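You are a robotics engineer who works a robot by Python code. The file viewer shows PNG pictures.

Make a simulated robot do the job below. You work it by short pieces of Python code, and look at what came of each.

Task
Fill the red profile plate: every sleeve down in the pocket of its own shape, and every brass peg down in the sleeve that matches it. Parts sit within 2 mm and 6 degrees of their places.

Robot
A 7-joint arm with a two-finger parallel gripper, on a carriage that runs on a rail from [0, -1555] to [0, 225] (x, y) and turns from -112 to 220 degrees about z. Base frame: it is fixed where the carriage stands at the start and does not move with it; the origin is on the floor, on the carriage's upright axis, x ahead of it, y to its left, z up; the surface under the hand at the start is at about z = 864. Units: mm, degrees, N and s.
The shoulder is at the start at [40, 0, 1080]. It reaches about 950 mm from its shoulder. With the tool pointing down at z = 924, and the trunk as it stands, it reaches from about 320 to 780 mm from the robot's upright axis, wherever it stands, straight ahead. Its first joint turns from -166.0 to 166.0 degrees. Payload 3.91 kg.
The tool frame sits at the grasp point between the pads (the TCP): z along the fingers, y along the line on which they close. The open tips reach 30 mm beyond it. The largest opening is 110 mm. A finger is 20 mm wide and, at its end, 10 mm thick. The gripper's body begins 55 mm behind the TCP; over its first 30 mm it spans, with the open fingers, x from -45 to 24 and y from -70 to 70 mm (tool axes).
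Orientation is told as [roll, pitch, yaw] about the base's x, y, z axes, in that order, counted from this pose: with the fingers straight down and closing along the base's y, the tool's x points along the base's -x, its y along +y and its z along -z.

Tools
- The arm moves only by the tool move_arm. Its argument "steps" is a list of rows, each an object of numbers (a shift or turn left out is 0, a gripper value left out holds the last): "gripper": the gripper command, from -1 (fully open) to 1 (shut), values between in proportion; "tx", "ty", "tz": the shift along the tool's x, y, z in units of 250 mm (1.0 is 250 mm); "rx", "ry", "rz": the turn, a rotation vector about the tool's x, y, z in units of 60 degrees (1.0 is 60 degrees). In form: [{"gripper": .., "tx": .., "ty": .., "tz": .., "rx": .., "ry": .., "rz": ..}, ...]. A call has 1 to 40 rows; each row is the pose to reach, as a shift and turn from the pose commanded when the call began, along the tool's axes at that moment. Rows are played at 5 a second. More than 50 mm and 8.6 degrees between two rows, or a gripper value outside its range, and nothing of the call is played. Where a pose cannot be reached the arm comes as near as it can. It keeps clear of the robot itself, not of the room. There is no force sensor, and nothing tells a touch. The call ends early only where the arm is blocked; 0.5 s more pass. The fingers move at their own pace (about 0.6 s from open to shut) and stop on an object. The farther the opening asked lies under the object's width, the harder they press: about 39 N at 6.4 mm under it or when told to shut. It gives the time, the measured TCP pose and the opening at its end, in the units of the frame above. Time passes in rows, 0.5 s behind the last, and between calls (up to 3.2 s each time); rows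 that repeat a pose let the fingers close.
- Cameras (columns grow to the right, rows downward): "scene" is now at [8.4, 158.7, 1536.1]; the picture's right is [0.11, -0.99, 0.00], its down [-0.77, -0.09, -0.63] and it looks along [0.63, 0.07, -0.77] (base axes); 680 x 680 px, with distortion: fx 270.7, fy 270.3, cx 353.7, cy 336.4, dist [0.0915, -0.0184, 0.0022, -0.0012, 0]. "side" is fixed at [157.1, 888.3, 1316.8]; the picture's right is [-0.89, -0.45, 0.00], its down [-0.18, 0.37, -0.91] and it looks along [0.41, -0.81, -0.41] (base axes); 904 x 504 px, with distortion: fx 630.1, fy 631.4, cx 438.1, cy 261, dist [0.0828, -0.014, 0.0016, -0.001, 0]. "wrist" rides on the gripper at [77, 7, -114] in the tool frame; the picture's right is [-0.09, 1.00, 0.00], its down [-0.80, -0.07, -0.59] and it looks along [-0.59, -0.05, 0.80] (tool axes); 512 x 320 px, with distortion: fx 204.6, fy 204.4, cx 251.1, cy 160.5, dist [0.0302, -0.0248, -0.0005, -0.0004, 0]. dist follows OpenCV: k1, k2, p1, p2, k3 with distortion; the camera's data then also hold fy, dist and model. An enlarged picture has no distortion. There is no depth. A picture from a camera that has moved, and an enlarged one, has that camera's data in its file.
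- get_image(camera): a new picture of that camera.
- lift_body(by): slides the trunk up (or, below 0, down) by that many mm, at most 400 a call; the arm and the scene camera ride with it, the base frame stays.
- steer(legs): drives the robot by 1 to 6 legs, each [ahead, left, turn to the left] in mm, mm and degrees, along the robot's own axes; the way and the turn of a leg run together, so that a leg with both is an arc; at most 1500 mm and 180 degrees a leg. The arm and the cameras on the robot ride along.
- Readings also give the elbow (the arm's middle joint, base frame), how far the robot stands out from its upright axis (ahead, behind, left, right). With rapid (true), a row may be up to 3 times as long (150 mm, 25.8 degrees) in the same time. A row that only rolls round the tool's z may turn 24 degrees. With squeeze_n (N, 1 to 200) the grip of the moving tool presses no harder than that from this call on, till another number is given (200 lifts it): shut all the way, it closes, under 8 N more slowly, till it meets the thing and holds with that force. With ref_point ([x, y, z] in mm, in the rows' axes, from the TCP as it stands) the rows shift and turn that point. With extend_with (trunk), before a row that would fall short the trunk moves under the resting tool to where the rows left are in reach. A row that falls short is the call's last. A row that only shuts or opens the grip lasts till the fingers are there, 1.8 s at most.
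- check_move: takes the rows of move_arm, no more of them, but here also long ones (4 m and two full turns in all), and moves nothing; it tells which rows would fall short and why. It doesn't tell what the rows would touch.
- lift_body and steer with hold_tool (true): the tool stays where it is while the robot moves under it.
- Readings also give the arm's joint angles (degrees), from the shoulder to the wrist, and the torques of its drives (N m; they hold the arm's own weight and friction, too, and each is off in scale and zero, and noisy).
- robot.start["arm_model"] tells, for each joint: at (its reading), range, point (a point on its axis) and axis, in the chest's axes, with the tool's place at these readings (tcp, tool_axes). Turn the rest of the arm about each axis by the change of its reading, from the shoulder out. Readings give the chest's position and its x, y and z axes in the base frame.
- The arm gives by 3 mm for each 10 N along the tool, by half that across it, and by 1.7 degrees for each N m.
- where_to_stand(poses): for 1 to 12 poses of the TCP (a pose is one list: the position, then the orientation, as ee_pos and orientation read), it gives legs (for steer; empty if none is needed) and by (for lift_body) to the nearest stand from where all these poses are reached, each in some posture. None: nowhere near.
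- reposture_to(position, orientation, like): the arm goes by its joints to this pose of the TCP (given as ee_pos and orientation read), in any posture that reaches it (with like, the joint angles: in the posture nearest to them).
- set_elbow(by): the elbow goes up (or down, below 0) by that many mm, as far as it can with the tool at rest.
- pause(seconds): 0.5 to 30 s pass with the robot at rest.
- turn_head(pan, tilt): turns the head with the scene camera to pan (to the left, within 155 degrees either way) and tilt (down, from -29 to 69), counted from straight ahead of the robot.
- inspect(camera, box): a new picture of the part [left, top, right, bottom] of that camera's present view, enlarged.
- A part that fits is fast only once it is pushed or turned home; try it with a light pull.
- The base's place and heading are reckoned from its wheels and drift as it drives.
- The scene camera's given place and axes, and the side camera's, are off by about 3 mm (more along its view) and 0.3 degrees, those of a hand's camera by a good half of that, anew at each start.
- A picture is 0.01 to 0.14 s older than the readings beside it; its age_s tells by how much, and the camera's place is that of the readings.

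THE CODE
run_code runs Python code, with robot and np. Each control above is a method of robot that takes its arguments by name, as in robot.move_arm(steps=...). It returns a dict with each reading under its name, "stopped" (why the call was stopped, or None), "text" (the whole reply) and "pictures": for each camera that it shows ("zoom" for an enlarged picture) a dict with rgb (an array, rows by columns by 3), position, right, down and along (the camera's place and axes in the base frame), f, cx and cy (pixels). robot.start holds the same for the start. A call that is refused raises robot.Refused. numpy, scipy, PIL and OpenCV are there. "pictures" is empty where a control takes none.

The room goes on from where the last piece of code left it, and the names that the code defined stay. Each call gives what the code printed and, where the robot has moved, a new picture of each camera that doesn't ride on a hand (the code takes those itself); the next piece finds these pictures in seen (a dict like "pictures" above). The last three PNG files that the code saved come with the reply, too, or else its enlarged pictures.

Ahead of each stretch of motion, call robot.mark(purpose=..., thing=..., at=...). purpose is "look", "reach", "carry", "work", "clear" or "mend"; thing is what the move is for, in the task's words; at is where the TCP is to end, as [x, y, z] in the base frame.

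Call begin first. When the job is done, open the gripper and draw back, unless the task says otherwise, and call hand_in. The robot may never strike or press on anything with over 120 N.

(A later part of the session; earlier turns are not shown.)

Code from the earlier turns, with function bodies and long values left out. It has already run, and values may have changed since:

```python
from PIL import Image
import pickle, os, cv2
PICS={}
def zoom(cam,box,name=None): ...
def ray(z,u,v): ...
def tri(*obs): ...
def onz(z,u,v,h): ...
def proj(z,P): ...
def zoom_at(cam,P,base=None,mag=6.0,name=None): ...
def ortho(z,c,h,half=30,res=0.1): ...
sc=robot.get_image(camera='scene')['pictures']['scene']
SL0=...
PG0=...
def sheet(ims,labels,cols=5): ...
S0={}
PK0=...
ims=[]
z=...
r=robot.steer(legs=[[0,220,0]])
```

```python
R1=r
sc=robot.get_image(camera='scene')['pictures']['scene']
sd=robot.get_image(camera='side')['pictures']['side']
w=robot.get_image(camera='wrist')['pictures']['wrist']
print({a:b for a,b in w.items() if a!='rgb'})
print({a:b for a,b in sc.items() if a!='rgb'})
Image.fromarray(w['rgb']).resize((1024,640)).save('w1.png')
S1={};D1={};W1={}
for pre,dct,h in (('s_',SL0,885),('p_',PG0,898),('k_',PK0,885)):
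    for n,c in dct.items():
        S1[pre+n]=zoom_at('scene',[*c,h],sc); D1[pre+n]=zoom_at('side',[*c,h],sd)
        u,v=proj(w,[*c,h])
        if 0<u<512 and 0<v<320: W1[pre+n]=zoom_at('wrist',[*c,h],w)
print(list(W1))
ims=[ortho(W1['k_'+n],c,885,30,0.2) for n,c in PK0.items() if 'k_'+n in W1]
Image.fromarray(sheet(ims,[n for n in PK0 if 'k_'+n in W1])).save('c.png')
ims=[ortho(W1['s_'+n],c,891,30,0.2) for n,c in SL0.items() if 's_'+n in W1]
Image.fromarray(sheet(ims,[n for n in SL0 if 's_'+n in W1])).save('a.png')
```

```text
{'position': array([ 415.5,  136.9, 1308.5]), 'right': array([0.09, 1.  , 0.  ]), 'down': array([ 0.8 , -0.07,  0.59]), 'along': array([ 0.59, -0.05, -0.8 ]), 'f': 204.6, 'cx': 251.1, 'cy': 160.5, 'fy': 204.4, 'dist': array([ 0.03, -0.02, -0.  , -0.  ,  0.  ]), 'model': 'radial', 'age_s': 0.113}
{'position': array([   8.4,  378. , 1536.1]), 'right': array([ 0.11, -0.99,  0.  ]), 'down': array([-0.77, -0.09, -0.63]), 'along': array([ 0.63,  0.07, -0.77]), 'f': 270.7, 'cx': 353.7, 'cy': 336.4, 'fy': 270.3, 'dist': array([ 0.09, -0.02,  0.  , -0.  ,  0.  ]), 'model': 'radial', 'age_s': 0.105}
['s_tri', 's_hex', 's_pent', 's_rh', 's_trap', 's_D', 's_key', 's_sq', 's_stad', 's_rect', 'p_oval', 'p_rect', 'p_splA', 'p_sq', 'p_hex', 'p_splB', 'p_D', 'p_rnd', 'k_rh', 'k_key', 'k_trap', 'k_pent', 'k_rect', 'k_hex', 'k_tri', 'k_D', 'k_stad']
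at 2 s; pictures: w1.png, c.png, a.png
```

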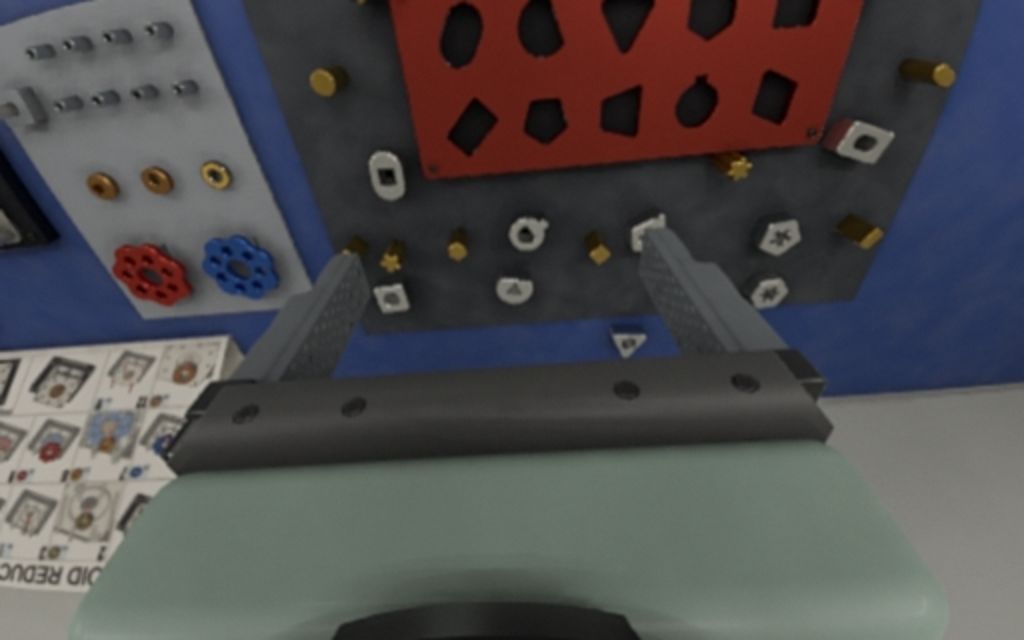

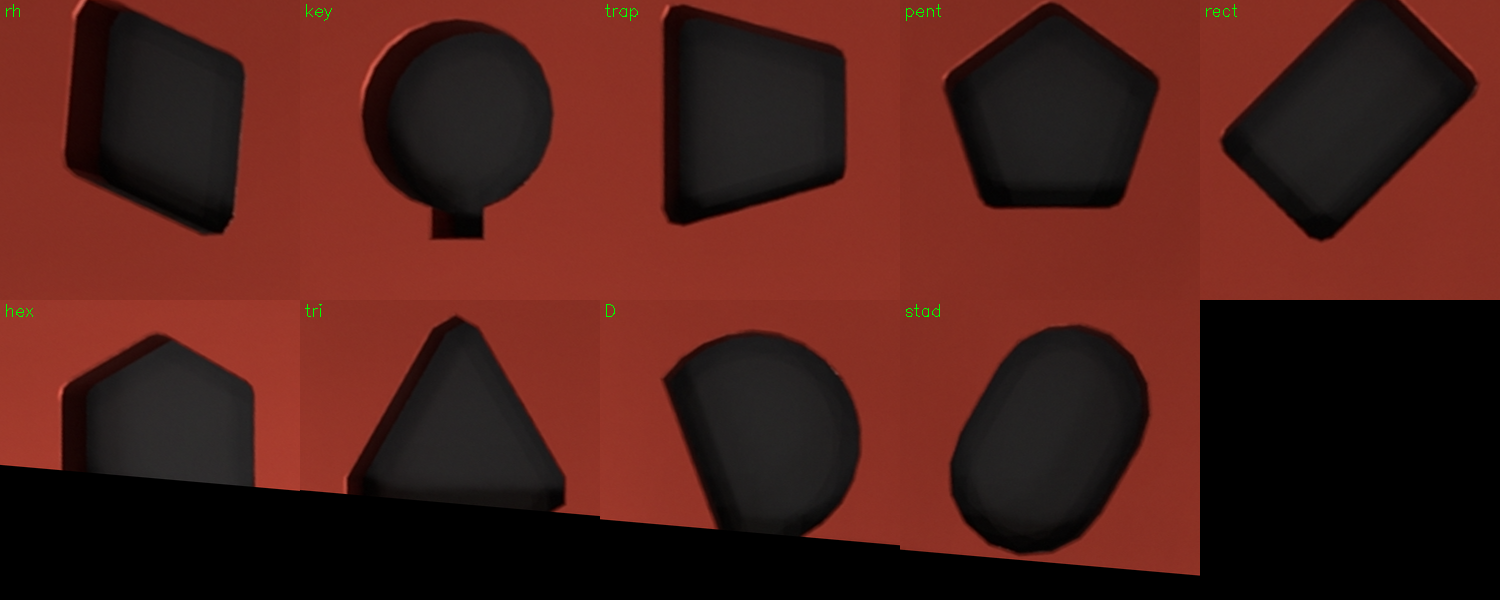

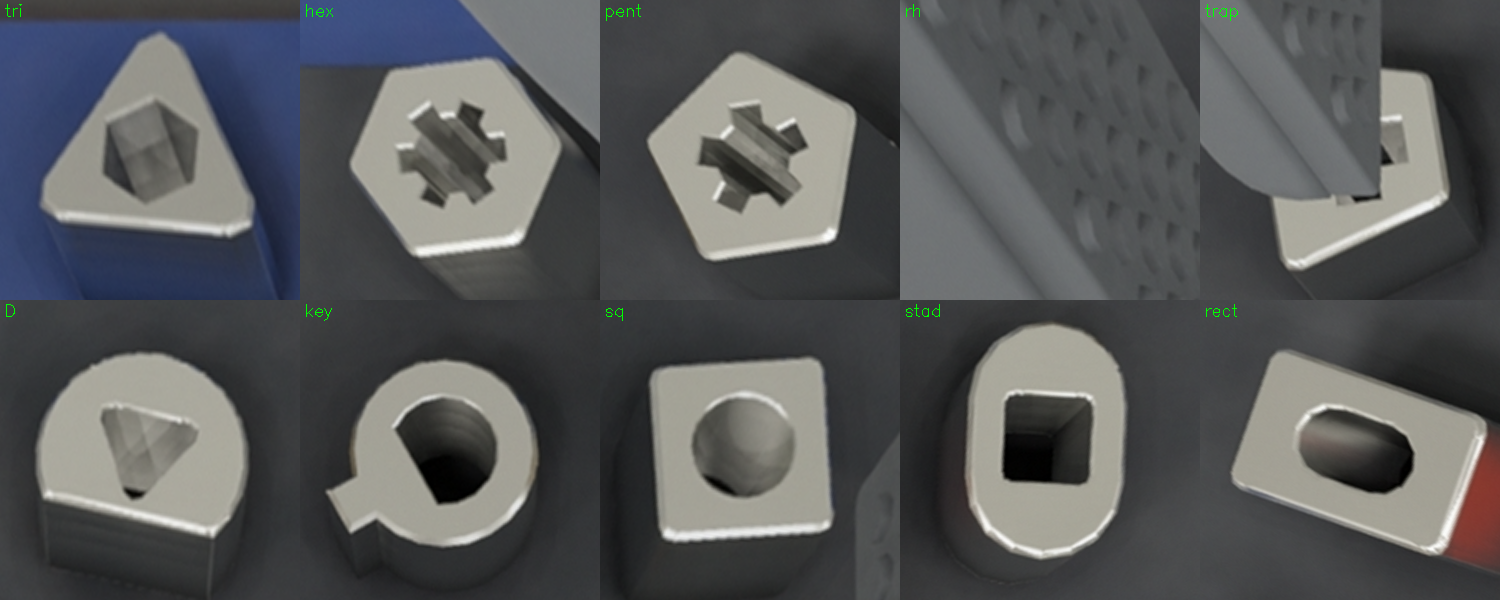

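```python
lib = r'''
import numpy as np, cv2
from scipy.spatial.transform import Rotation as Rot
from scipy.optimize import least_squares
from scipy.ndimage import map_coordinates, gaussian_filter1d
def rot2(a):
    c,s=np.cos(np.radians(a)),np.sin(np.radians(a)); return np.array([[c,-s],[s,c]])
def sd_poly(p,angs,ds,r):
    N=np.stack([np.cos(np.radians(angs)),np.sin(np.radians(angs))],1); d=np.array(ds,float)-r
    n=len(d); V=np.array([np.linalg.solve(N[[i,(i+1)%n]],d[[i,(i+1)%n]]) for i in range(n)])
    ins=(p@N.T-d).max(1); best=np.full(len(p),1e9)
    for i in range(n):
        a=V[i-1];b=V[i];e=b-a;t=np.clip((p-a)@e/(e@e+1e-12),0,1)
        best=np.minimum(best,np.linalg.norm(p-a-t[:,None]*e,axis=1))
    return np.where(ins<0,ins,best)-r
def sd_box(p,a,b):
    q=np.abs(p)-[a,b]; return np.maximum(q[:,0],q[:,1])
def sdf(kind,q,p):
    if kind[:3]=='reg':
        n=int(kind[3:]); return sd_poly(p,np.arange(n)*360/n,[q[0]]*n,abs(q[1]))
    if kind=='rect': return sd_poly(p,[0,90,180,270],[q[0],q[1],q[0],q[1]],abs(q[2]))
    if kind=='par': return sd_poly(p,[0,q[2],180,180+q[2]],[q[0],q[1],q[0],q[1]],abs(q[3]))
    if kind=='trap': return sd_poly(p,[0,90-q[2],180,270+q[2]],[q[0],q[1],q[0],q[1]],abs(q[3]))
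    if kind=='D': return np.maximum(np.hypot(*p.T)-q[0],p[:,0]-q[1])
    if kind=='circ': return np.hypot(*p.T)-q[0]
    if kind=='key': return np.minimum(np.hypot(*p.T)-q[0],sd_box(p-[q[1]/2,0],q[1]/2,q[2]))
    if kind=='stad': return np.hypot(np.maximum(np.abs(p[:,0])-q[1],0),p[:,1])-q[0]
    if kind=='cross': return np.minimum(sd_box(p,q[0],q[1]),sd_box(p,q[1],q[0]))
    if kind[:3]=='spl':
        n=int(kind[3:]); d=np.hypot(*p.T)-q[0]
        for i in range(n): d=np.minimum(d,sd_box(p@rot2(i*360/n)-[q[1]/2,0],q[1]/2,q[2]))
        return d
_oc={}
def outline(kind,q,off=0,step=0.7,skip=0.7):
    key=(kind,tuple(np.round(q,2)),round(off,2),step,skip)
    if key in _oc: return _oc[key]
    res=0.1; g=np.arange(-340,341)*res
    P=np.stack(np.meshgrid(g,g),-1).reshape(-1,2)
    m=(sdf(kind,q,P)<off).reshape(len(g),len(g)).astype(np.uint8)
    c=max(cv2.findContours(m,cv2.RETR_EXTERNAL,cv2.CHAIN_APPROX_NONE)[0],key=len)[:,0,:]
    p=g[c]
    def grad(p):
        e=1e-3; n=np.stack([sdf(kind,q,p+[e,0])-sdf(kind,q,p-[e,0]),sdf(kind,q,p+[0,e])-sdf(kind,q,p-[0,e])],1)
        return n/(np.linalg.norm(n,axis=1)[:,None]+1e-12)
    n=grad(p); p=p-n*(sdf(kind,q,p)-off)[:,None]
    s=np.r_[0,np.cumsum(np.linalg.norm(np.diff(p,axis=0),axis=1))]
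    idx=np.searchsorted(s,np.arange(0,s[-1],step))
    if skip>0:
        k=int(skip/res); ok=(np.sum(n*np.roll(n,k,0),1)>0.9)&(np.sum(n*np.roll(n,-k,0),1)>0.9)
        idx=idx[ok[idx]]
    _oc[key]=(p[idx],n[idx]); return _oc[key]
def camR(z): return np.stack([z['right'],z['down'],z['along']],1)
def orthon(R):
    u,_,vt=np.linalg.svd(R); return u@vt
def pj(z,R,t,P):
    q=(P-t)@R; return np.stack([z['f']*q[...,0]/q[...,2]+z['cx'],z['f']*q[...,1]/q[...,2]+z['cy']],-1)
def back(dn,R,t,h):
    d=dn@R.T; return t[:2]+d[:,:2]*((h-t[2])/d[:,2])[:,None]
def find_edges(z,R,t,kind,q,off,pose,h,sign,chan,rng=1.5,ming=12,step=0.7,skip=0.7):
    """edges bright->dark going along sign*normal. returns normalised camera rays, normals(world), strength"""
    p,n=outline(kind,q,off,step,skip); A=rot2(pose[2]); p=p@A.T+pose[:2]; n=n@A.T*sign
    mmpx=np.linalg.norm(np.r_[pose[:2],h]-t)/z['f']
    ds=mmpx/3; s=np.arange(-rng-3*mmpx,rng+3*mmpx,ds)
    tg=np.stack([-n[:,1],n[:,0]],1)
    img=z['rgb'].astype(float)@np.array(chan,float); H,W=img.shape
    prof=0; ok=np.ones(len(p),bool)
    for a in (-0.25,0,0.25):
        Q=p[:,None]+s[None,:,None]*n[:,None]+a*tg[:,None]
        uv=pj(z,R,t,np.concatenate([Q,np.full(Q.shape[:2]+(1,),h)],-1))
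        ok&=((uv[...,0]>1)&(uv[...,0]<W-2)&(uv[...,1]>1)&(uv[...,1]<H-2)).all(1)
        prof=prof+map_coordinates(img,[uv[...,1],uv[...,0]],order=1,mode='nearest')/3
    g=-gaussian_filter1d(prof,2.0,axis=1,order=1)*3
    g[:,np.abs(s)>rng]=-1
    i=g.argmax(1); i=np.clip(i,1,len(s)-2); r=np.arange(len(p))
    a,b,c=g[r,i-1],g[r,i],g[r,i+1]
    ok&=(b>ming)&(a>0)&(c>0)
    so=s[i]+ds*np.clip(0.5*(a-c)/(a-2*b+c-1e-9),-1,1)
    E=p+so[:,None]*n
    qc=(np.c_[E,np.full(len(E),h)]-t)@R; dn=qc/qc[:,2:3]
    return dn[ok],n[ok],b[ok]
def resid(dn,R,t,kind,q,off,pose,h):
    return sdf(kind,q,(back(dn,R,t,h)-pose[:2])@rot2(pose[2]))-off
def ortho2(z,R,t,c,h,half=30,res=0.1,ang=0):
    n=int(round(2*half/res)); g=(np.arange(n)-(n-1)/2)*res
    L=np.stack([-g[:,None]+0*g[None,:],-g[None,:]+0*g[:,None]],-1)@rot2(ang).T+np.array(c[:2])
    uv=pj(z,R,t,np.concatenate([L,np.full((n,n,1),h)],-1)).astype(np.float32)
    return cv2.remap(z['rgb'],uv[...,0],uv[...,1],cv2.INTER_CUBIC)
def dots(im,P,c,half,res,col,ang=0):
    n=im.shape[0]; L=(P-np.array(c[:2]))@rot2(ang)
    for x,y in L:
        i=int(round((n-1)/2-x/res)); j=int(round((n-1)/2-y/res))
        if 0<=i<n-1 and 0<=j<n-1: im[i:i+2,j:j+2]=col
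    return im
'''
open('lib.py','w').write(lib); exec(lib)
# outer shapes (sleeve size), angle = direction of shape's +x axis in the base frame
OUT=dict(tri=['reg3',[13.0,3.0]],hex=['reg6',[18.5,1.5]],pent=['reg5',[17.5,1.5]],rh=['par',[16.8,16.8,110,3]],trap=['trap',[17.8,17.5,15,2.5]],
 D=['D',[21,12]],key=['key',[18.7,25,4.8]],sq=['reg4',[17.3,2.5]],stad=['stad',[15.8,7.5]],rect=['rect',[22.3,15,2.5]])
INN=dict(hex=['reg6',[9,0.5]],splA=['spl6',[7.3,10.5,1.9]],splB=['spl5',[6.5,10.5,2.3]],rect=['rect',[10.3,6.2,1.2]],cross=['cross',[10.7,3.8]],tri=['reg3',[5.8,1.2]],
 D=['D',[10,5.7]],rnd=['circ',[9.7]],sq=['reg4',[8.2,1]],oval=['stad',[7,4.8]])
MATE=dict(tri='hex',hex='splA',pent='splB',rh='rect',trap='cross',D='tri',key='D',sq='rnd',stad='sq',rect='oval')
# image up=+x (0 deg), left=+y (90 deg)
ANG=dict(s_tri=174,s_hex=4,s_pent=186,s_rh=-6,s_trap=-80,s_D=166,s_key=121,s_sq=4,s_stad=-2,s_rect=69,
 k_rh=85,k_key=180,k_trap=-90,k_pent=180,k_rect=-45,k_sq=0,k_hex=90,k_tri=180,k_D=110,k_stad=-30,
 p_tri=5,p_oval=53,p_rect=-35,p_splA=-8,p_sq=40,p_hex=90,p_splB=-18,p_D=123,p_rnd=0,p_cross=22)
PK0={n:(c[0]+(6 if c[0]>450 else 1),c[1]-0.5) for n,c in PK0.items()}
OBJ={}
for pre,dct in (('s_',SL0),('p_',PG0),('k_',PK0)):
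    for n,c in dct.items(): OBJ[pre+n]=np.array([c[0],c[1],ANG[pre+n]],float)
HT=dict(s=890.5,p=908.5,k=884.5)
def spec(o):
    pre,n=o[0],o[2:]
    if pre=='s': return OUT[n][0],OUT[n][1],0.0,1,[.33,.34,.33]
    if pre=='k': return OUT[n][0],OUT[n][1],OFF['k'],-1,[1,0,0]
    if pre=='p': return INN[n][0],INN[n][1],0.0,1,[0.2,0.8,0]
    if pre=='h': m=MATE[n]; return INN[m][0],INN[m][1],OFF['h'],-1,[.33,.34,.33]
OFF=dict(k=0.5,h=0.5)
def fit1(z,R,t,o,pose,h,rngs=(3,1.5,1.0),freeq=False,**kw):
    kind,q,off,sg,ch=spec(o); pose=np.array(pose,float); q=np.array(q,float)
    for rg in rngs:
        dn,nn,b=find_edges(z,R,t,kind,q,off,pose,h,sg,ch,rg,**kw)
        if len(dn)<12: return None
        p0=pose.copy(); q0=q.copy()
        def f(x):
            qq=x[3:] if freeq else q
            return np.r_[resid(dn,R,t,kind,qq,off,x[:3],h),(x[2]-p0[2])*0.01,(qq-q0)*0.1]
        s=least_squares(f,np.r_[pose,q] if freeq else pose,loss='soft_l1',f_scale=0.2)
        pose=s.x[:3]
        if freeq: q=s.x[3:]
    res=resid(dn,R,t,kind,q,off,pose,h)
    return dict(pose=pose,q=q,dn=dn,nn=nn,rms=np.median(np.abs(res)),n=len(dn),res=res)
def viz(z,R,t,o,F,h,half,res):
    kind,q,off,sg,ch=spec(o); c=F['pose']
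    im=ortho2(z,R,t,c,h,half,res)
    p,_=outline(kind,F.get('q',q),off,0.7,0)
    dots(im,p@rot2(c[2]).T+c[:2],c,half,res,(0,255,0)); dots(im,back(F['dn'],R,t,h),c,half,res,(255,0,255))
    return im
F0={}
for pre,fn,half,res in (('s','a.png',30,.2),('p','b.png',15,.1),('k','c.png',30,.2)):
    ims=[];ls=[]
    for o in OBJ:
        if o[0]!=pre: continue
        z=S0[o];R=orthon(camR(z));t=z['position']
        F=fit1(z,R,t,o,OBJ[o],HT[pre],freeq=True,ming=6,rngs=(2.5,1.5,1) if pre!='p' else (1.5,1,0.8)); F0[o]=F
        print(o,F['pose'],F['q'],F['n'],round(F['rms'],2))
        ims.append(viz(z,R,t,o,F,HT[pre],half,res)); ls.append(o)
    Image.fromarray(sheet(ims,ls)).save(fn)
```

```text
s_tri [774.01 273.6  174.82] [14.86  5.42] 189 0.08
s_hex [712.34 434.47   6.92] [19.1   4.02] 186 0.15
s_pent [637.3  425.45 188.34] [18.7   4.25] 161 0.08
s_rh [694.66 322.8   -5.37] [ 17.2   17.09 109.7    4.36] 195 0.11
s_trap [621.78 280.13 -81.45] [17.73 17.32 15.62  3.07] 199 0.14
s_D [675.4  128.55 166.51] [21.32 12.25] 179 0.09
s_key [606.66 146.89 119.05] [18.86 24.42  4.97] 178 0.1
s_sq [676.86 -22.23   3.31] [17.61  3.51] 193 0.13
s_stad [531.69  10.07  -2.78] [15.84  7.81] 185 0.12
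s_rect [542.61 476.32  70.55] [23.   14.86  3.18] 209 0.06
p_tri [406.44 446.06   5.23] [6.15 1.2 ] 65 0.05
p_oval [483.84 511.06  56.45] [6.58 5.07] 87 0.12
p_rect [637.6  509.96 -33.87] [10.88  6.31  1.2 ] 83 0.04
p_splA [551.12 351.91 -10.81] [ 7.39 10.29  2.09] 69 0.12
p_sq [629.4  224.63  41.27] [8.39 1.  ] 83 0.11
p_hex [611.11  70.35  90.01] [8.9 0.5] 76 0.13
p_splB [618.81  -5.26 -17.23] [ 7.09 10.53  2.62] 79 0.09
p_D [610.39 -48.11 122.41] [10.42  6.14] 86 0.06
p_rnd [444.97 -18.58  -0.  ] [9.82] 80 0.1
p_cross [384.76  28.06  22.92] [10.27  3.78] 93 0.18
k_rh [496.68 380.22  84.95] [17.03 16.9  69.84  4.53] 197 0.04
k_key [496.52 310.24 180.01] [18.63 24.18  4.77] 182 0.09
k_trap [496.36 240.35 -90.02] [17.87 17.   15.69  3.39] 202 0.04
k_pent [496.14 170.51 179.93] [18.33  2.99] 191 0.06
k_rect [495.97 100.69 -45.06] [22.63 14.73  3.08] 211 0.04
k_sq [424.69 380.15  -0.14] [17.46  3.28] 196 0.05
k_hex [424.57 310.29  89.84] [18.83  3.48] 188 0.06
k_tri [424.42 240.39 179.96] [14.74  5.3 ] 193 0.05
k_D [424.25 170.5  109.89] [21.15 12.15] 182 0.05
k_stad [424.12 100.67 -30.27] [15.75  7.71] 190 0.07
at 2 s; pictures: a.png, b.png, c.png
```

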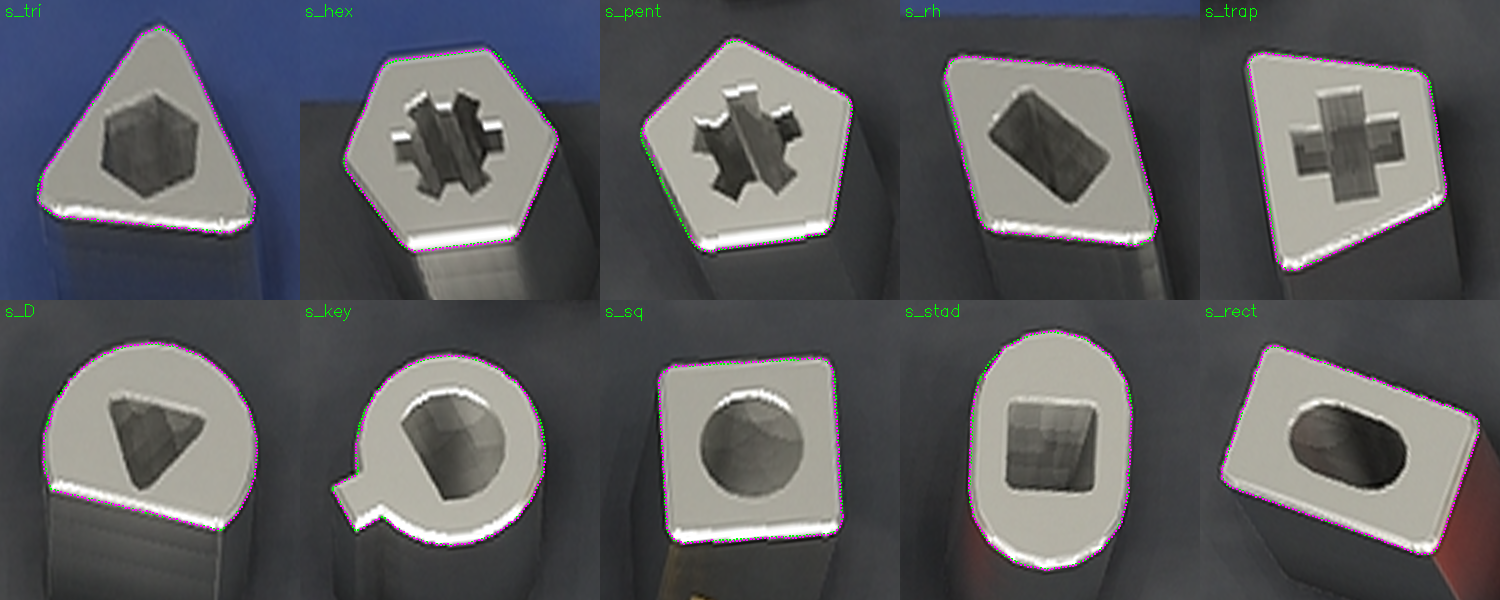

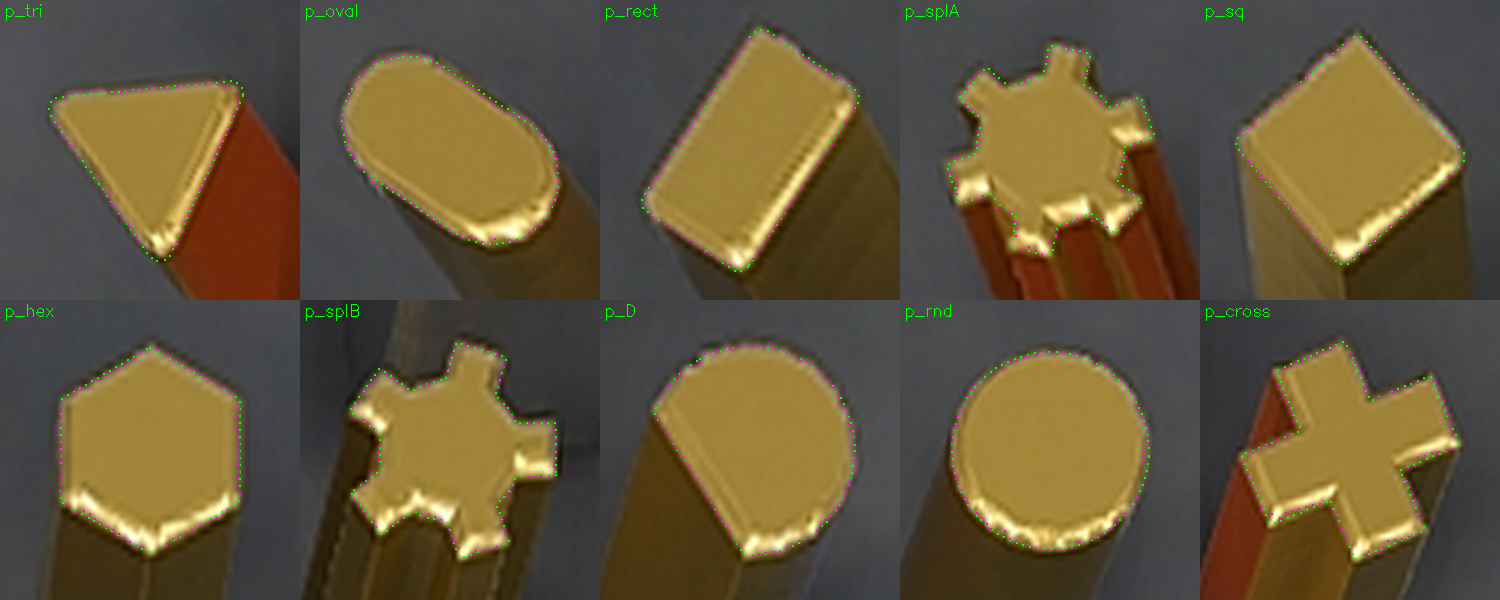

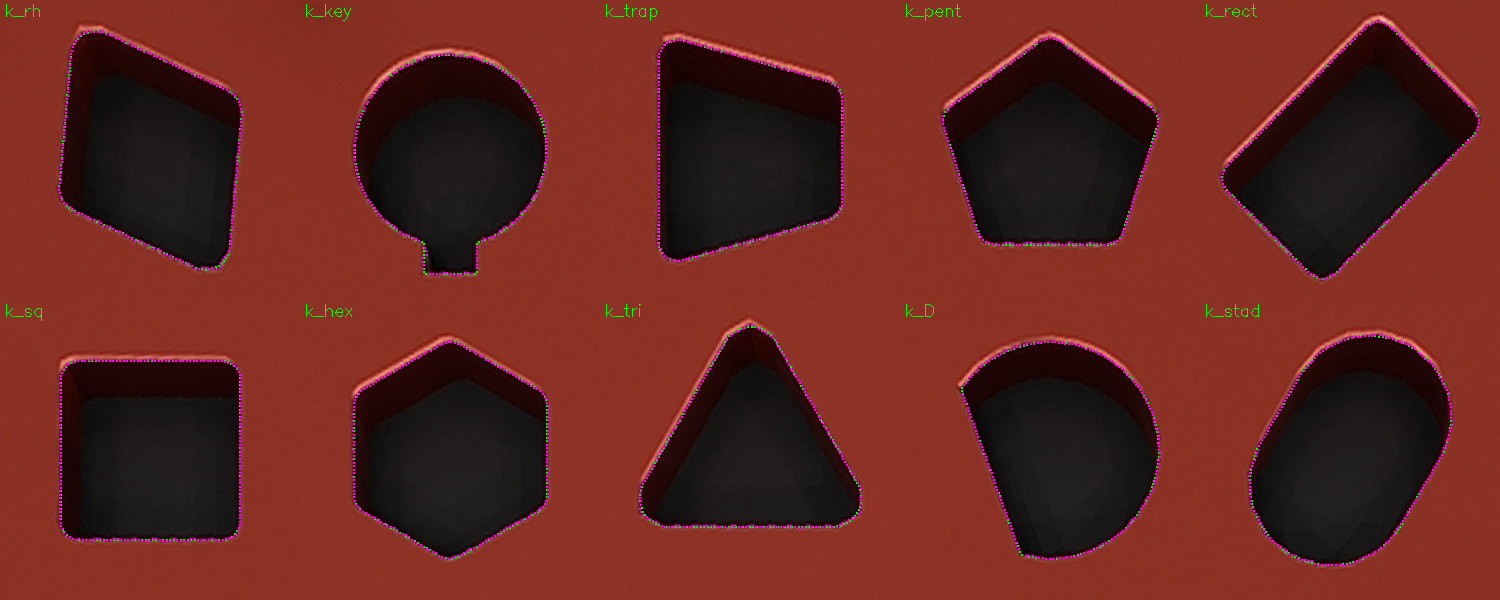

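```python
for n in OUT:
    qs=F0['s_'+n]['q'].copy(); qk=F0['k_'+n]['q'].copy()
    if n=='rh': qk=np.array([qk[1],qk[0],180-qk[2],qk[3]])
    OUT[n][1]=list((qs+2*qk)/3)
for n in INN: INN[n][1]=list(F0['p_'+n]['q'])
OUT['rh'][1]=[17,17,110,4.4]
OFF['k']=0.45
for o in OBJ: OBJ[o]=F0[o]['pose'].copy()
PA=dict(rh=155,key=180,trap=-90,pent=180,rect=-45,sq=0,hex=90,tri=180,D=110,stad=-30)
for i,n in enumerate(['rh','key','trap','pent','rect']): OBJ['k_'+n]=np.array([496.4,380.4-70*i,PA[n]])
for i,n in enumerate(['sq','hex','tri','D','stad']): OBJ['k_'+n]=np.array([424.4,380.4-70*i,PA[n]])
HO={o:HT[o[0]] for o in OBJ}
VIEWS={'S0':S0,'S1':S1,'D1':D1,'W1':W1}
CAM={v:[orthon(camR(next(iter(d.values())))),next(iter(d.values()))['position'].copy()] for v,d in VIEWS.items()}
def pnp(obs,R,t,wp=0.02,wr=0.2):
    def f(x):
        R2=Rot.from_rotvec(np.radians(x[3:])).as_matrix()@R; t2=t+x[:3]
        return np.concatenate([resid(dn,R2,t2,*spec(o)[:3],OBJ[o],HO[o]) for o,dn in obs]+[x[:3]*wp,x[3:]*wr])
    s=least_squares(f,np.zeros(6),loss='soft_l1',f_scale=0.15)
    return Rot.from_rotvec(np.radians(s.x[3:])).as_matrix()@R,t+s.x[:3],s
skipv={'W1':['s_rh','s_trap','p_D','k_hex','k_tri','k_D'],'D1':['s_stad'][:0]}
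for v,d in VIEWS.items():
    R,t=CAM[v]
    for it in range(2):
        obs=[]
        for o in d:
            if o[0]!='k' or o in skipv.get(v,[]): continue
            F=fit1(d[o],R,t,o,OBJ[o],HO[o],rngs=(7,3,1.5,1) if it==0 else (1,),ming=6)
            if F: obs.append((o,F['dn'])); 
            if it==1: print(v,o,F['pose']-OBJ[o],F['n'],round(F['rms'],2))
        R,t,s=pnp(obs,R,t)
    print(v,'dt',t-CAM[v][1],'dr',np.degrees(Rot.from_matrix(R@CAM[v][0].T).as_rotvec()))
    CAM[v]=[R,t]
```

```text
S0 k_rh [0.01 0.   0.08] 197 0.06
S0 k_key [ 0.03 -0.02 -0.02] 182 0.08
S0 k_trap [0.04 0.03 0.06] 202 0.06
S0 k_pent [-0.02  0.02 -0.01] 191 0.06
S0 k_rect [-0.01  0.02 -0.01] 211 0.04
S0 k_sq [-0.02 -0.06 -0.08] 196 0.05
S0 k_hex [ 0.    0.02 -0.11] 188 0.06
S0 k_tri [0.01 0.02 0.02] 192 0.06
S0 k_D [-0.02  0.   -0.07] 182 0.06
S0 k_stad [-0.   -0.03 -0.3 ] 190 0.08
S0 dt [-0.23  1.71  2.04] dr [-0.17  0.06  0.01]
S1 k_rh [0.01 0.02 0.42] 197 0.1
S1 k_key [-0.03 -0.03 -0.52] 180 0.08
S1 k_trap [0.06 0.02 0.04] 202 0.08
S1 k_pent [-0.   -0.08  0.03] 191 0.09
S1 k_rect [-0.01 -0.01  0.02] 211 0.08
S1 k_sq [ 0.02 -0.11 -0.04] 196 0.09
S1 k_hex [-0.06 -0.    0.05] 188 0.05
S1 k_tri [ 0.02  0.07 -0.05] 192 0.05
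S1 k_D [-0.    0.01 -0.04] 182 0.05
S1 k_stad [0.01 0.03 0.04] 190 0.09
S1 dt [-0.35  1.2   1.71] dr [-0.14  0.03  0.01]
D1 k_rh [0.04 0.05 0.06] 197 0.03
D1 k_key [ 0.03 -0.    0.13] 182 0.1
D1 k_trap [-0.05 -0.16  0.07] 202 0.09
D1 k_pent [ 0.03 -0.06 -0.03] 191 0.13
D1 k_rect [ 0.1  -0.12  0.03] 211 0.06
D1 k_sq [-0.03  0.02  0.01] 196 0.06
D1 k_hex [0.03 0.03 0.03] 188 0.12
D1 k_tri [-0.05  0.07 -0.05] 192 0.04
D1 k_D [ 0.03 -0.12 -0.05] 182 0.15
D1 k_stad [0.03 0.01 0.66] 190 0.12
D1 dt [3.74 2.4  2.9 ] dr [-0.06  0.05  0.22]
W1 k_rh [ 0.03  0.02 -0.29] 197 0.05
W1 k_key [ 0.04 -0.08 -0.28] 182 0.06
W1 k_trap [-0.03 -0.03 -0.06] 202 0.08
W1 k_pent [-0.1   0.06 -0.01] 191 0.03
W1 k_rect [0.02 0.01 0.04] 211 0.09
W1 k_stad [ 0.13 -0.02 -0.1 ] 174 0.1
W1 dt [-0.25 -0.03  3.26] dr [-0.04  0.18 -0.14]
at 2 s; pictures: none, as the robot has not moved
```

```python
for v in CAM: CAM[v][1]=CAM[v][1]-[0,0,2.3]
for o in HO: HO[o]-=2.3
def multi_fit(o,views,pose,h,rngs=(3,1.5,1,0.8),freeq=False,freeh=True,ming=6):
    kind,q,off,sg,ch=spec(o); pose=np.array(pose,float); q=np.array(q,float)
    for rg in rngs:
        E=[(find_edges(z,R,t,kind,q,off,pose,h,sg,ch,rg,ming=ming)[0],R,t) for z,R,t in views]
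        p0=pose.copy();q0=q.copy();h0=h
        def f(x):
            qq=x[4:] if freeq else q
            return np.concatenate([resid(dn,R,t,kind,qq,off,x[:3],x[3]) for dn,R,t in E if len(dn)]+[[(x[2]-p0[2])*0.01,(x[3]-h0)*(0.01 if freeh else 100)],(qq-q0)*0.1])
        s=least_squares(f,np.r_[pose,h,q] if freeq else np.r_[pose,h],loss='soft_l1',f_scale=0.15)
        pose=s.x[:3];h=s.x[3]
        if freeq:q=s.x[4:]
    rm=[round(float(np.median(np.abs(resid(dn,R,t,kind,q,off,pose,h)))),2) if len(dn) else None for dn,R,t in E]
    return pose,h,q,rm
for o in OBJ:
    if o[0]=='k': continue
    views=[(VIEWS[v][o],*CAM[v]) for v in VIEWS if o in VIEWS[v] and o not in skipv.get(v,[])]
    pose,h,q,rm=multi_fit(o,views,OBJ[o],HO[o],freeq=True,rngs=(3,2,1.5,1,0.8))
    print(o,pose,round(h,2),q,rm); OBJ[o]=pose; HO[o]=h; F0[o]['q2']=q
ims=[];ls=[]
for o in OBJ:
    if o[0]!='s': continue
    F=fit1(D1[o],*CAM['D1'],o,OBJ[o],HO[o],rngs=(1,),ming=6)
    ims.append(viz(D1[o],*CAM['D1'],o,F,HO[o],30,.2)); ls.append(o)
Image.fromarray(sheet(ims,ls)).save('a.png')
ims=[];ls=[]
for o in OBJ:
    if o[0]!='p': continue
    F=fit1(D1[o],*CAM['D1'],o,OBJ[o],HO[o],rngs=(1,),ming=6)
    ims.append(viz(D1[o],*CAM['D1'],o,F,HO[o],15,.1)); ls.append(o)
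Image.fromarray(sheet(ims,ls)).save('b.png')
```

```text
s_tri [777.95 274.3  174.78] 885.1 [15.06  5.61] [0.13, 0.14, 0.35, 0.18]
s_hex [712.78 434.84   6.84] 887.65 [19.12  3.78] [0.06, 0.1, 0.07, 0.08]
s_pent [637.69 425.74 188.59] 887.53 [18.63  3.63] [0.13, 0.09, 0.07, 0.39]
s_rh [695.15 323.26  -4.94] 887.85 [ 17.33  17.29 110.07   4.87] [0.11, 0.1, 0.19]
s_trap [622.47 280.6  -80.64] 887.74 [18.04 17.43 15.46  3.6 ] [0.11, 0.07, 0.13]
s_D [676.36 128.49 166.8 ] 887.87 [21.4 12.3] [0.09, 0.13, 0.31, 0.31]
s_key [607.59 146.81 119.25] 887.69 [18.9  24.51  4.91] [0.11, 0.12, 0.12, 0.17]
s_sq [677.7  -22.59   3.48] 888.44 [17.68  3.48] [0.15, 0.09, 0.1, 0.09]
s_stad [532.87   9.41  -2.8 ] 887.58 [15.92  7.8 ] [0.12, 0.13, 0.16, 0.14]
s_rect [542.73 476.8   70.61] 887.56 [22.96 14.96  3.29] [0.07, 0.09, 0.1, 0.06]
p_tri [406.39 446.63   5.65] 905.64 [6.15 1.8 ] [0.05, 0.05, 0.12]
p_oval [483.92 511.57  56.39] 905.62 [6.74 4.86] [0.1, 0.09, 0.12, 0.1]
p_rect [637.82 510.45 -33.83] 905.51 [11.01  6.25  1.95] [0.06, 0.11, 0.06, 0.34]
p_splA [551.61 352.3  -10.95] 905.65 [ 7.44 10.3   2.14] [0.09, 0.11, 0.22, 0.16]
p_sq [630.35 224.7   40.38] 905.62 [8.45 1.88] [0.07, 0.12, 0.06, 0.08]
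p_hex [612.22  70.01  89.27] 905.82 [8.97 1.12] [0.15, 0.09, 0.14, 0.09]
p_splB [620.42  -5.86 -16.9 ] 905.63 [ 7.04 10.58  2.6 ] [0.1, 0.13, 0.19, 0.11]
p_D [612.34 -49.26 122.31] 905.38 [10.42  6.36] [0.09, 0.07, 0.2]
p_rnd [446.19 -19.54   0.  ] 905.48 [9.91] [0.12, 0.09, 0.18, 0.13]
p_cross [385.52  27.43  23.19] 905.6 [10.37  3.87] [0.16, 0.17, 0.07]
at 2 s; pictures: a.png, b.png
```

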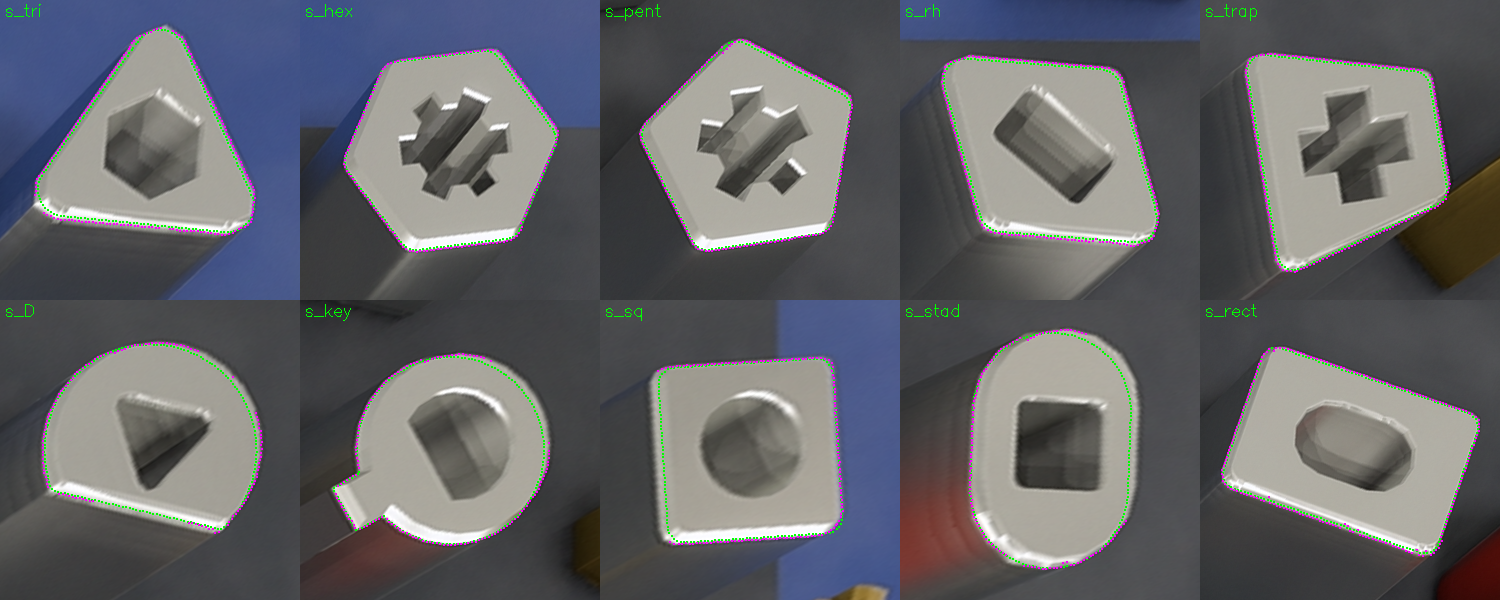

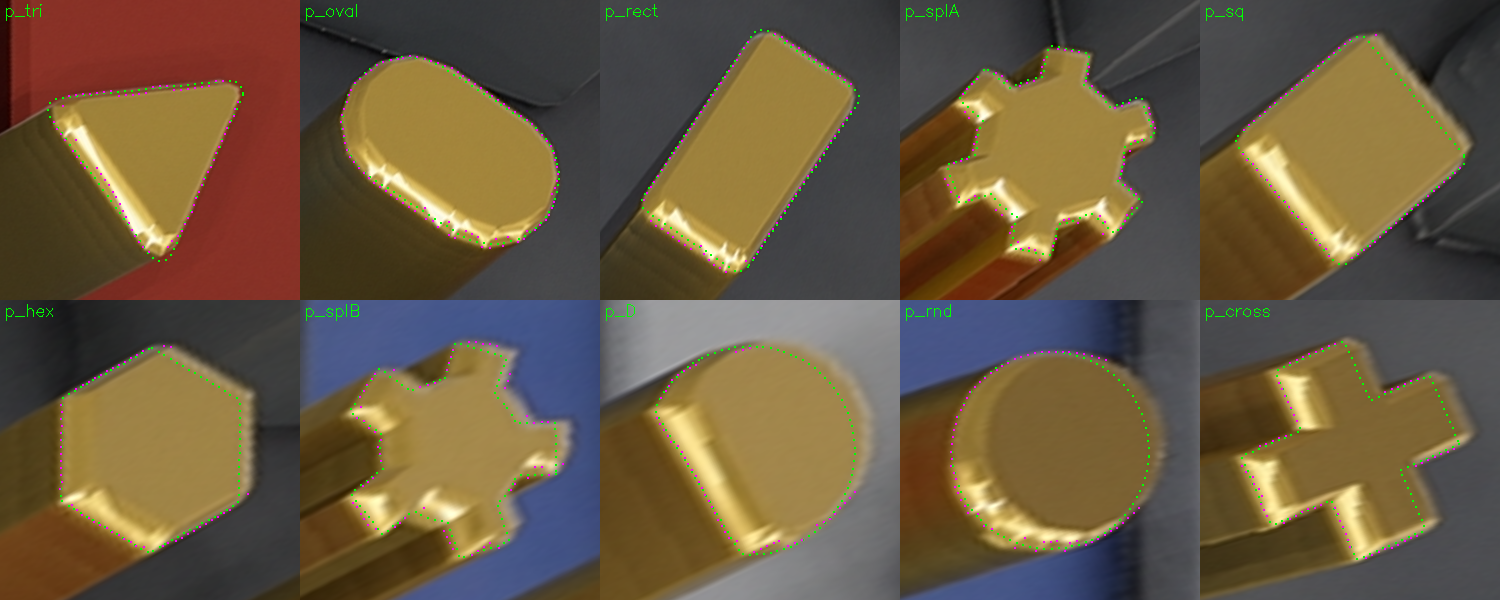

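```python
def overlay(z,R,t,o,hs,cols,crop=None,scale=3,pose=None):
    kind,q,off,sg,ch=spec(o); c=OBJ[o] if pose is None else pose
    p,_=outline(kind,q,off,0.7,0); p=p@rot2(c[2]).T+c[:2]
    uvs=[pj(z,R,t,np.c_[p,np.full(len(p),h)]) for h in hs]
    al=np.vstack(uvs); m=(al.min(0)+al.max(0))/2; hw=crop or int((al.max(0)-al.min(0)).max()/2+12)
    sc_=500/(2*hw)
    M=np.array([[sc_,0,250-sc_*m[0]],[0,sc_,250-sc_*m[1]]])
    im=cv2.warpAffine(z['rgb'],M,(500,500),flags=cv2.INTER_CUBIC)
    im=(255*(im/255.)**0.6).astype(np.uint8)
    for uv,col in zip(uvs,cols):
        for u,v in (uv@M[:,:2].T+M[:,2])[::2]:
            cv2.circle(im,(int(round(u)),int(round(v))),1,col,-1)
    return im
G,B,Y=(0,255,0),(0,200,255),(255,255,0)
ims=[overlay(D1['k_sq'],*CAM['D1'],'k_sq',[882.2,870.7],[G,B]),overlay(D1['k_rh'],*CAM['D1'],'k_rh',[882.2,870.7],[G,B]),overlay(S0['k_sq'],*CAM['S0'],'k_sq',[882.2,870.7],[G,B]),
overlay(D1['s_rect'],*CAM['D1'],'s_rect',[887.6,866.5],[G,B]),overlay(D1['p_rect'],*CAM['D1'],'p_rect',[905.6,866.5],[G,B]),overlay(D1['s_tri'],*CAM['D1'],'s_tri',[885.3,864.2],[G,B])]
Image.fromarray(sheet(ims,['']*6,3)).save('a.png')
```

```text
at 2 s; pictures: a.png
```

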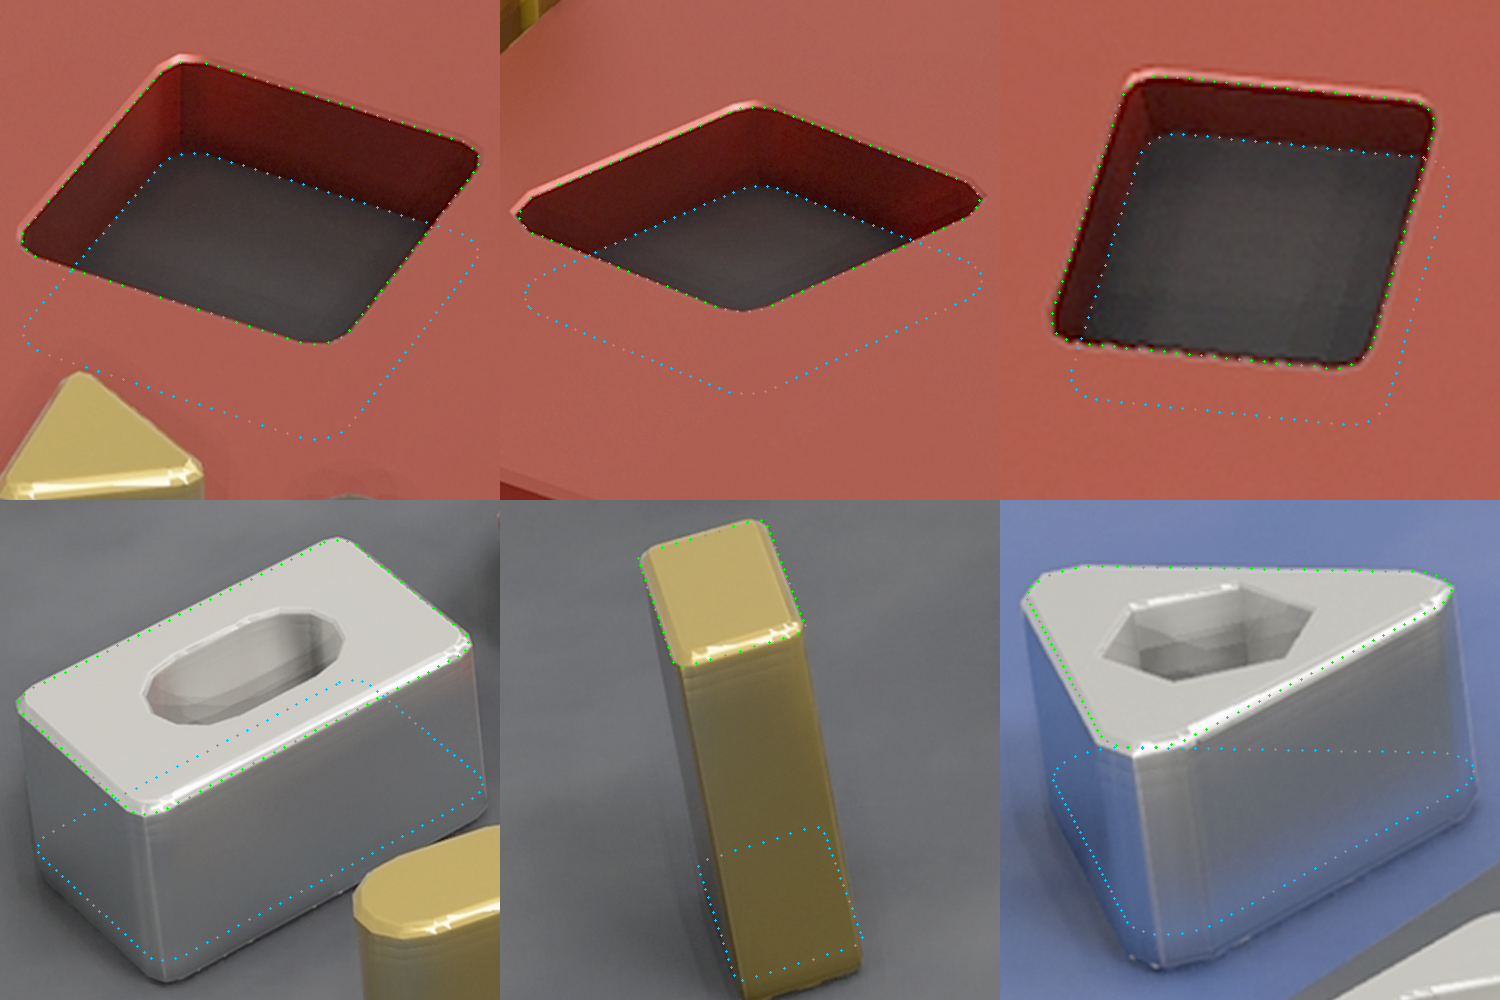

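```python
def Rtool(rpy):
    return Rot.from_euler('xyz',rpy,degrees=True).as_matrix()@np.diag([-1.,1,-1])
print(Rtool(R1['orientation']).T@camR(w), Rtool(R1['orientation']).T@(w['position']-R1['ee_pos']))
w0=robot.start['pictures']['wrist']
print(Rtool(robot.start['orientation']).T@camR(w0), Rtool(robot.start['orientation']).T@(w0['position']-robot.start['ee_pos']))
RC0=orthon(Rtool(R1['orientation']).T@camR(w)+Rtool(robot.start['orientation']).T@camR(w0)); TC0=np.array([77.,7,-114])
FZ={}
ims=[]
for sgn in (-1,1):
    base=dict(w); base.update(position=TC0,right=RC0[:,0],down=RC0[:,1],along=RC0[:,2])
    z=zoom_at('wrist',[0,sgn*58,22],base); FZ[sgn]=z
    im=cv2.resize(z['rgb'],None,fx=1.5,fy=1.5,interpolation=cv2.INTER_CUBIC); im=(255*(im/255.)**0.6).astype(np.uint8)
    for P in ([10,sgn*55,30],[-10,sgn*55,30],[10,sgn*65,30],[10,sgn*55,10],[-10,sgn*55,10]):
        u,v=pj(z,RC0,TC0,np.array(P,float))*1.5+0.25; cv2.circle(im,(int(u),int(v)),3,(0,255,0),1)
    ims.append(im)
Image.fromarray(np.hstack(ims)).save('a.png')
```

```text
[[-0.08 -0.8  -0.59]
 [ 1.   -0.07 -0.05]
 [ 0.   -0.59  0.81]] [  76.71    7.17 -116.72]
[[-0.09 -0.8  -0.59]
 [ 1.   -0.07 -0.05]
 [ 0.   -0.59  0.8 ]] [  75.21    8.47 -114.62]
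at 2 s; pictures: a.png
```

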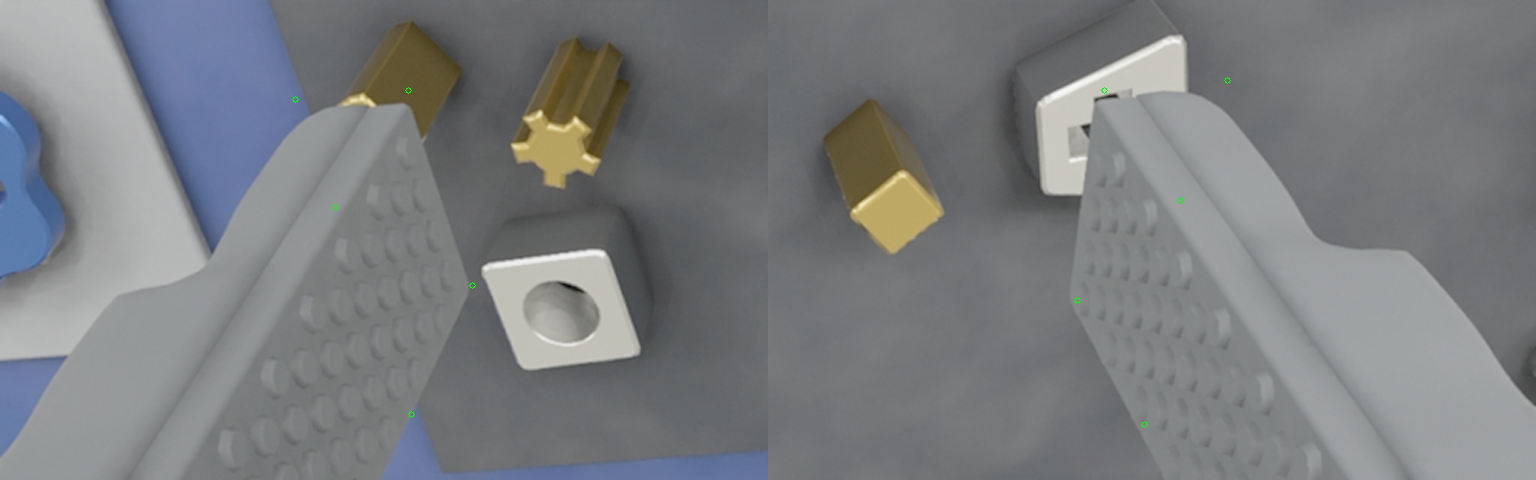

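```python
obs=[(-1,1,406,105),(-1,-1,468,292),(1,1,327,99),(1,-1,303,297)]
def f(x):
    return np.concatenate([pj(FZ[s],RC0,TC0+x[:3],np.array([a*x[3],s*55,30]))-(np.array([u,v])-0.25)/1.5 for s,a,u,v in obs])
s=least_squares(f,[0,0,0,10]); print(s.x,s.fun)
# chamfer-aware residuals
CH=dict(s=0.8,p=0.8,k=0.5,h=0.5)
HO.update({o:887.6 for o in HO if o[0]=='s'}); HO['s_tri']=885.6; HO.update({o:905.6 for o in HO if o[0]=='p'})
for n in INN: INN[n][1]=list(F0['p_'+n]['q2'])
# holes in the sleeves: pose relative to the sleeve
HA0=dict(tri=90,hex=35,pent=8,rh=50,trap=8,D=-12,key=120,sq=0,stad=-2,rect=70)
HREL={}
ims=[];ls=[]
for n in OUT:
    o='s_'+n
    views=[(VIEWS[v][o],*CAM[v]) for v in ('S0','S1','W1') if o in VIEWS[v] and o not in skipv.get(v,[])]
    pose,h,q,rm=multi_fit(o,views,OBJ[o],HO[o],freeh=False,rngs=(1.5,1,0.8)); OBJ[o]=pose
    ph,h,q,rm=multi_fit('h_'+n,views,[pose[0],pose[1],HA0[n]],HO[o]+0.3,freeh=False,rngs=(2.5,2,1.5,1,0.8),ming=4)
    HREL[n]=np.r_[(ph[:2]-pose[:2])@rot2(pose[2]),ph[2]-pose[2]]
    print(n,pose,HREL[n],rm)
    z,R,t=views[-1]
    F=fit1(z,R,t,'h_'+n,ph,h,rngs=(0.8,),ming=4)
    ims.append(viz(z,R,t,'h_'+n,F,h,15,.1)); ls.append(n)
Image.fromarray(sheet(ims,ls)).save('a.png')
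for n in INN:
    o='p_'+n
    views=[(VIEWS[v][o],*CAM[v]) for v in ('S0','S1','W1') if o in VIEWS[v] and o not in skipv.get(v,[])]
    pose,h,q,rm=multi_fit(o,views,OBJ[o],HO[o],freeh=False,rngs=(1,0.8)); OBJ[o]=pose; print(o,pose,rm)
for a in [('sA',283,310),('sA',206,531),('sB',400,315),('sB',402,552)]:
    z=PICS[a[0]]; R,t=CAM['S0']; print('screw',back(np.array([[(a[1]-z['cx'])/z['f'],(a[2]-z['cy'])/z['f'],1]]),R,t,886.5))
for a in [('sA',270,298),('sA',183,553),('sB',421,305),('sB',426,578)]:
    z=PICS[a[0]]; R,t=CAM['S0']; print('corner',back(np.array([[(a[1]-z['cx'])/z['f'],(a[2]-z['cy'])/z['f'],1]]),R,t,882.5))
```

```text
[ 0.58  0.54 -0.03  9.54] [ 0.19 -2.29 -0.63 -3.15  0.64  2.15 -0.27  3.1 ]
tri [777.09 273.95 174.92] [ -0.35  -0.21 -89.87] [0.16, 0.2, 0.32]
hex [712.4  434.79   7.31] [ 0.51  0.01 29.65] [0.14, 0.19, 0.27]
pent [637.55 425.62 188.46] [  -0.37   -0.18 -179.61] [0.23, 0.26, 0.21]
rh [695.37 323.18  -5.53] [ 0.3   0.01 55.91] [0.27, 0.23]
trap [622.47 280.47 -81.34] [ 0.01  0.33 90.39] [0.14, 0.18]
D [676.57 128.39 166.47] [  -2.22   -0.08 -179.48] [0.13, 0.18, 0.23]
key [607.47 146.77 118.91] [-0.6  -0.42  0.73] [0.18, 0.25, 0.3]
sq [678.29 -22.93   3.38] [ 0.44 -0.39 -3.38] [0.23, 0.19, 0.13]
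stad [532.89   9.41  -2.87] [ 0.28 -0.26  0.17] [0.14, 0.15, 0.16]
rect [542.66 476.71  70.53] [ 0.34 -0.16  0.85] [0.21, 0.17, 0.29]
p_hex [612.4   69.93  89.32] [0.15, 0.11, 0.12]
p_splA [551.58 352.32 -10.96] [0.09, 0.11, 0.11]
p_splB [620.45  -5.88 -16.98] [0.08, 0.13, 0.12]
p_rect [637.68 510.4  -33.8 ] [0.07, 0.15, 0.31]
p_cross [385.53  27.43  23.14] [0.17, 0.17]
p_tri [406.41 446.64   5.62] [0.05, 0.05]
p_D [612.16 -49.13 122.44] [0.09, 0.08]
p_rnd [446.15 -19.46   0.  ] [0.09, 0.09, 0.18]
p_sq [630.36 224.69  40.49] [0.08, 0.12, 0.07]
p_oval [483.92 511.58  56.58] [0.09, 0.09, 0.11]
screw [[527.89 424.02]]
screw [[390.93 423.94]]
screw [[528.14  56.75]]
screw [[390.85  57.  ]]
corner [[538.41 434.69]]
corner [[380.26 432.69]]
corner [[539.15  45.35]]
corner [[381.04  45.7 ]]
at 2 s; pictures: a.png
```

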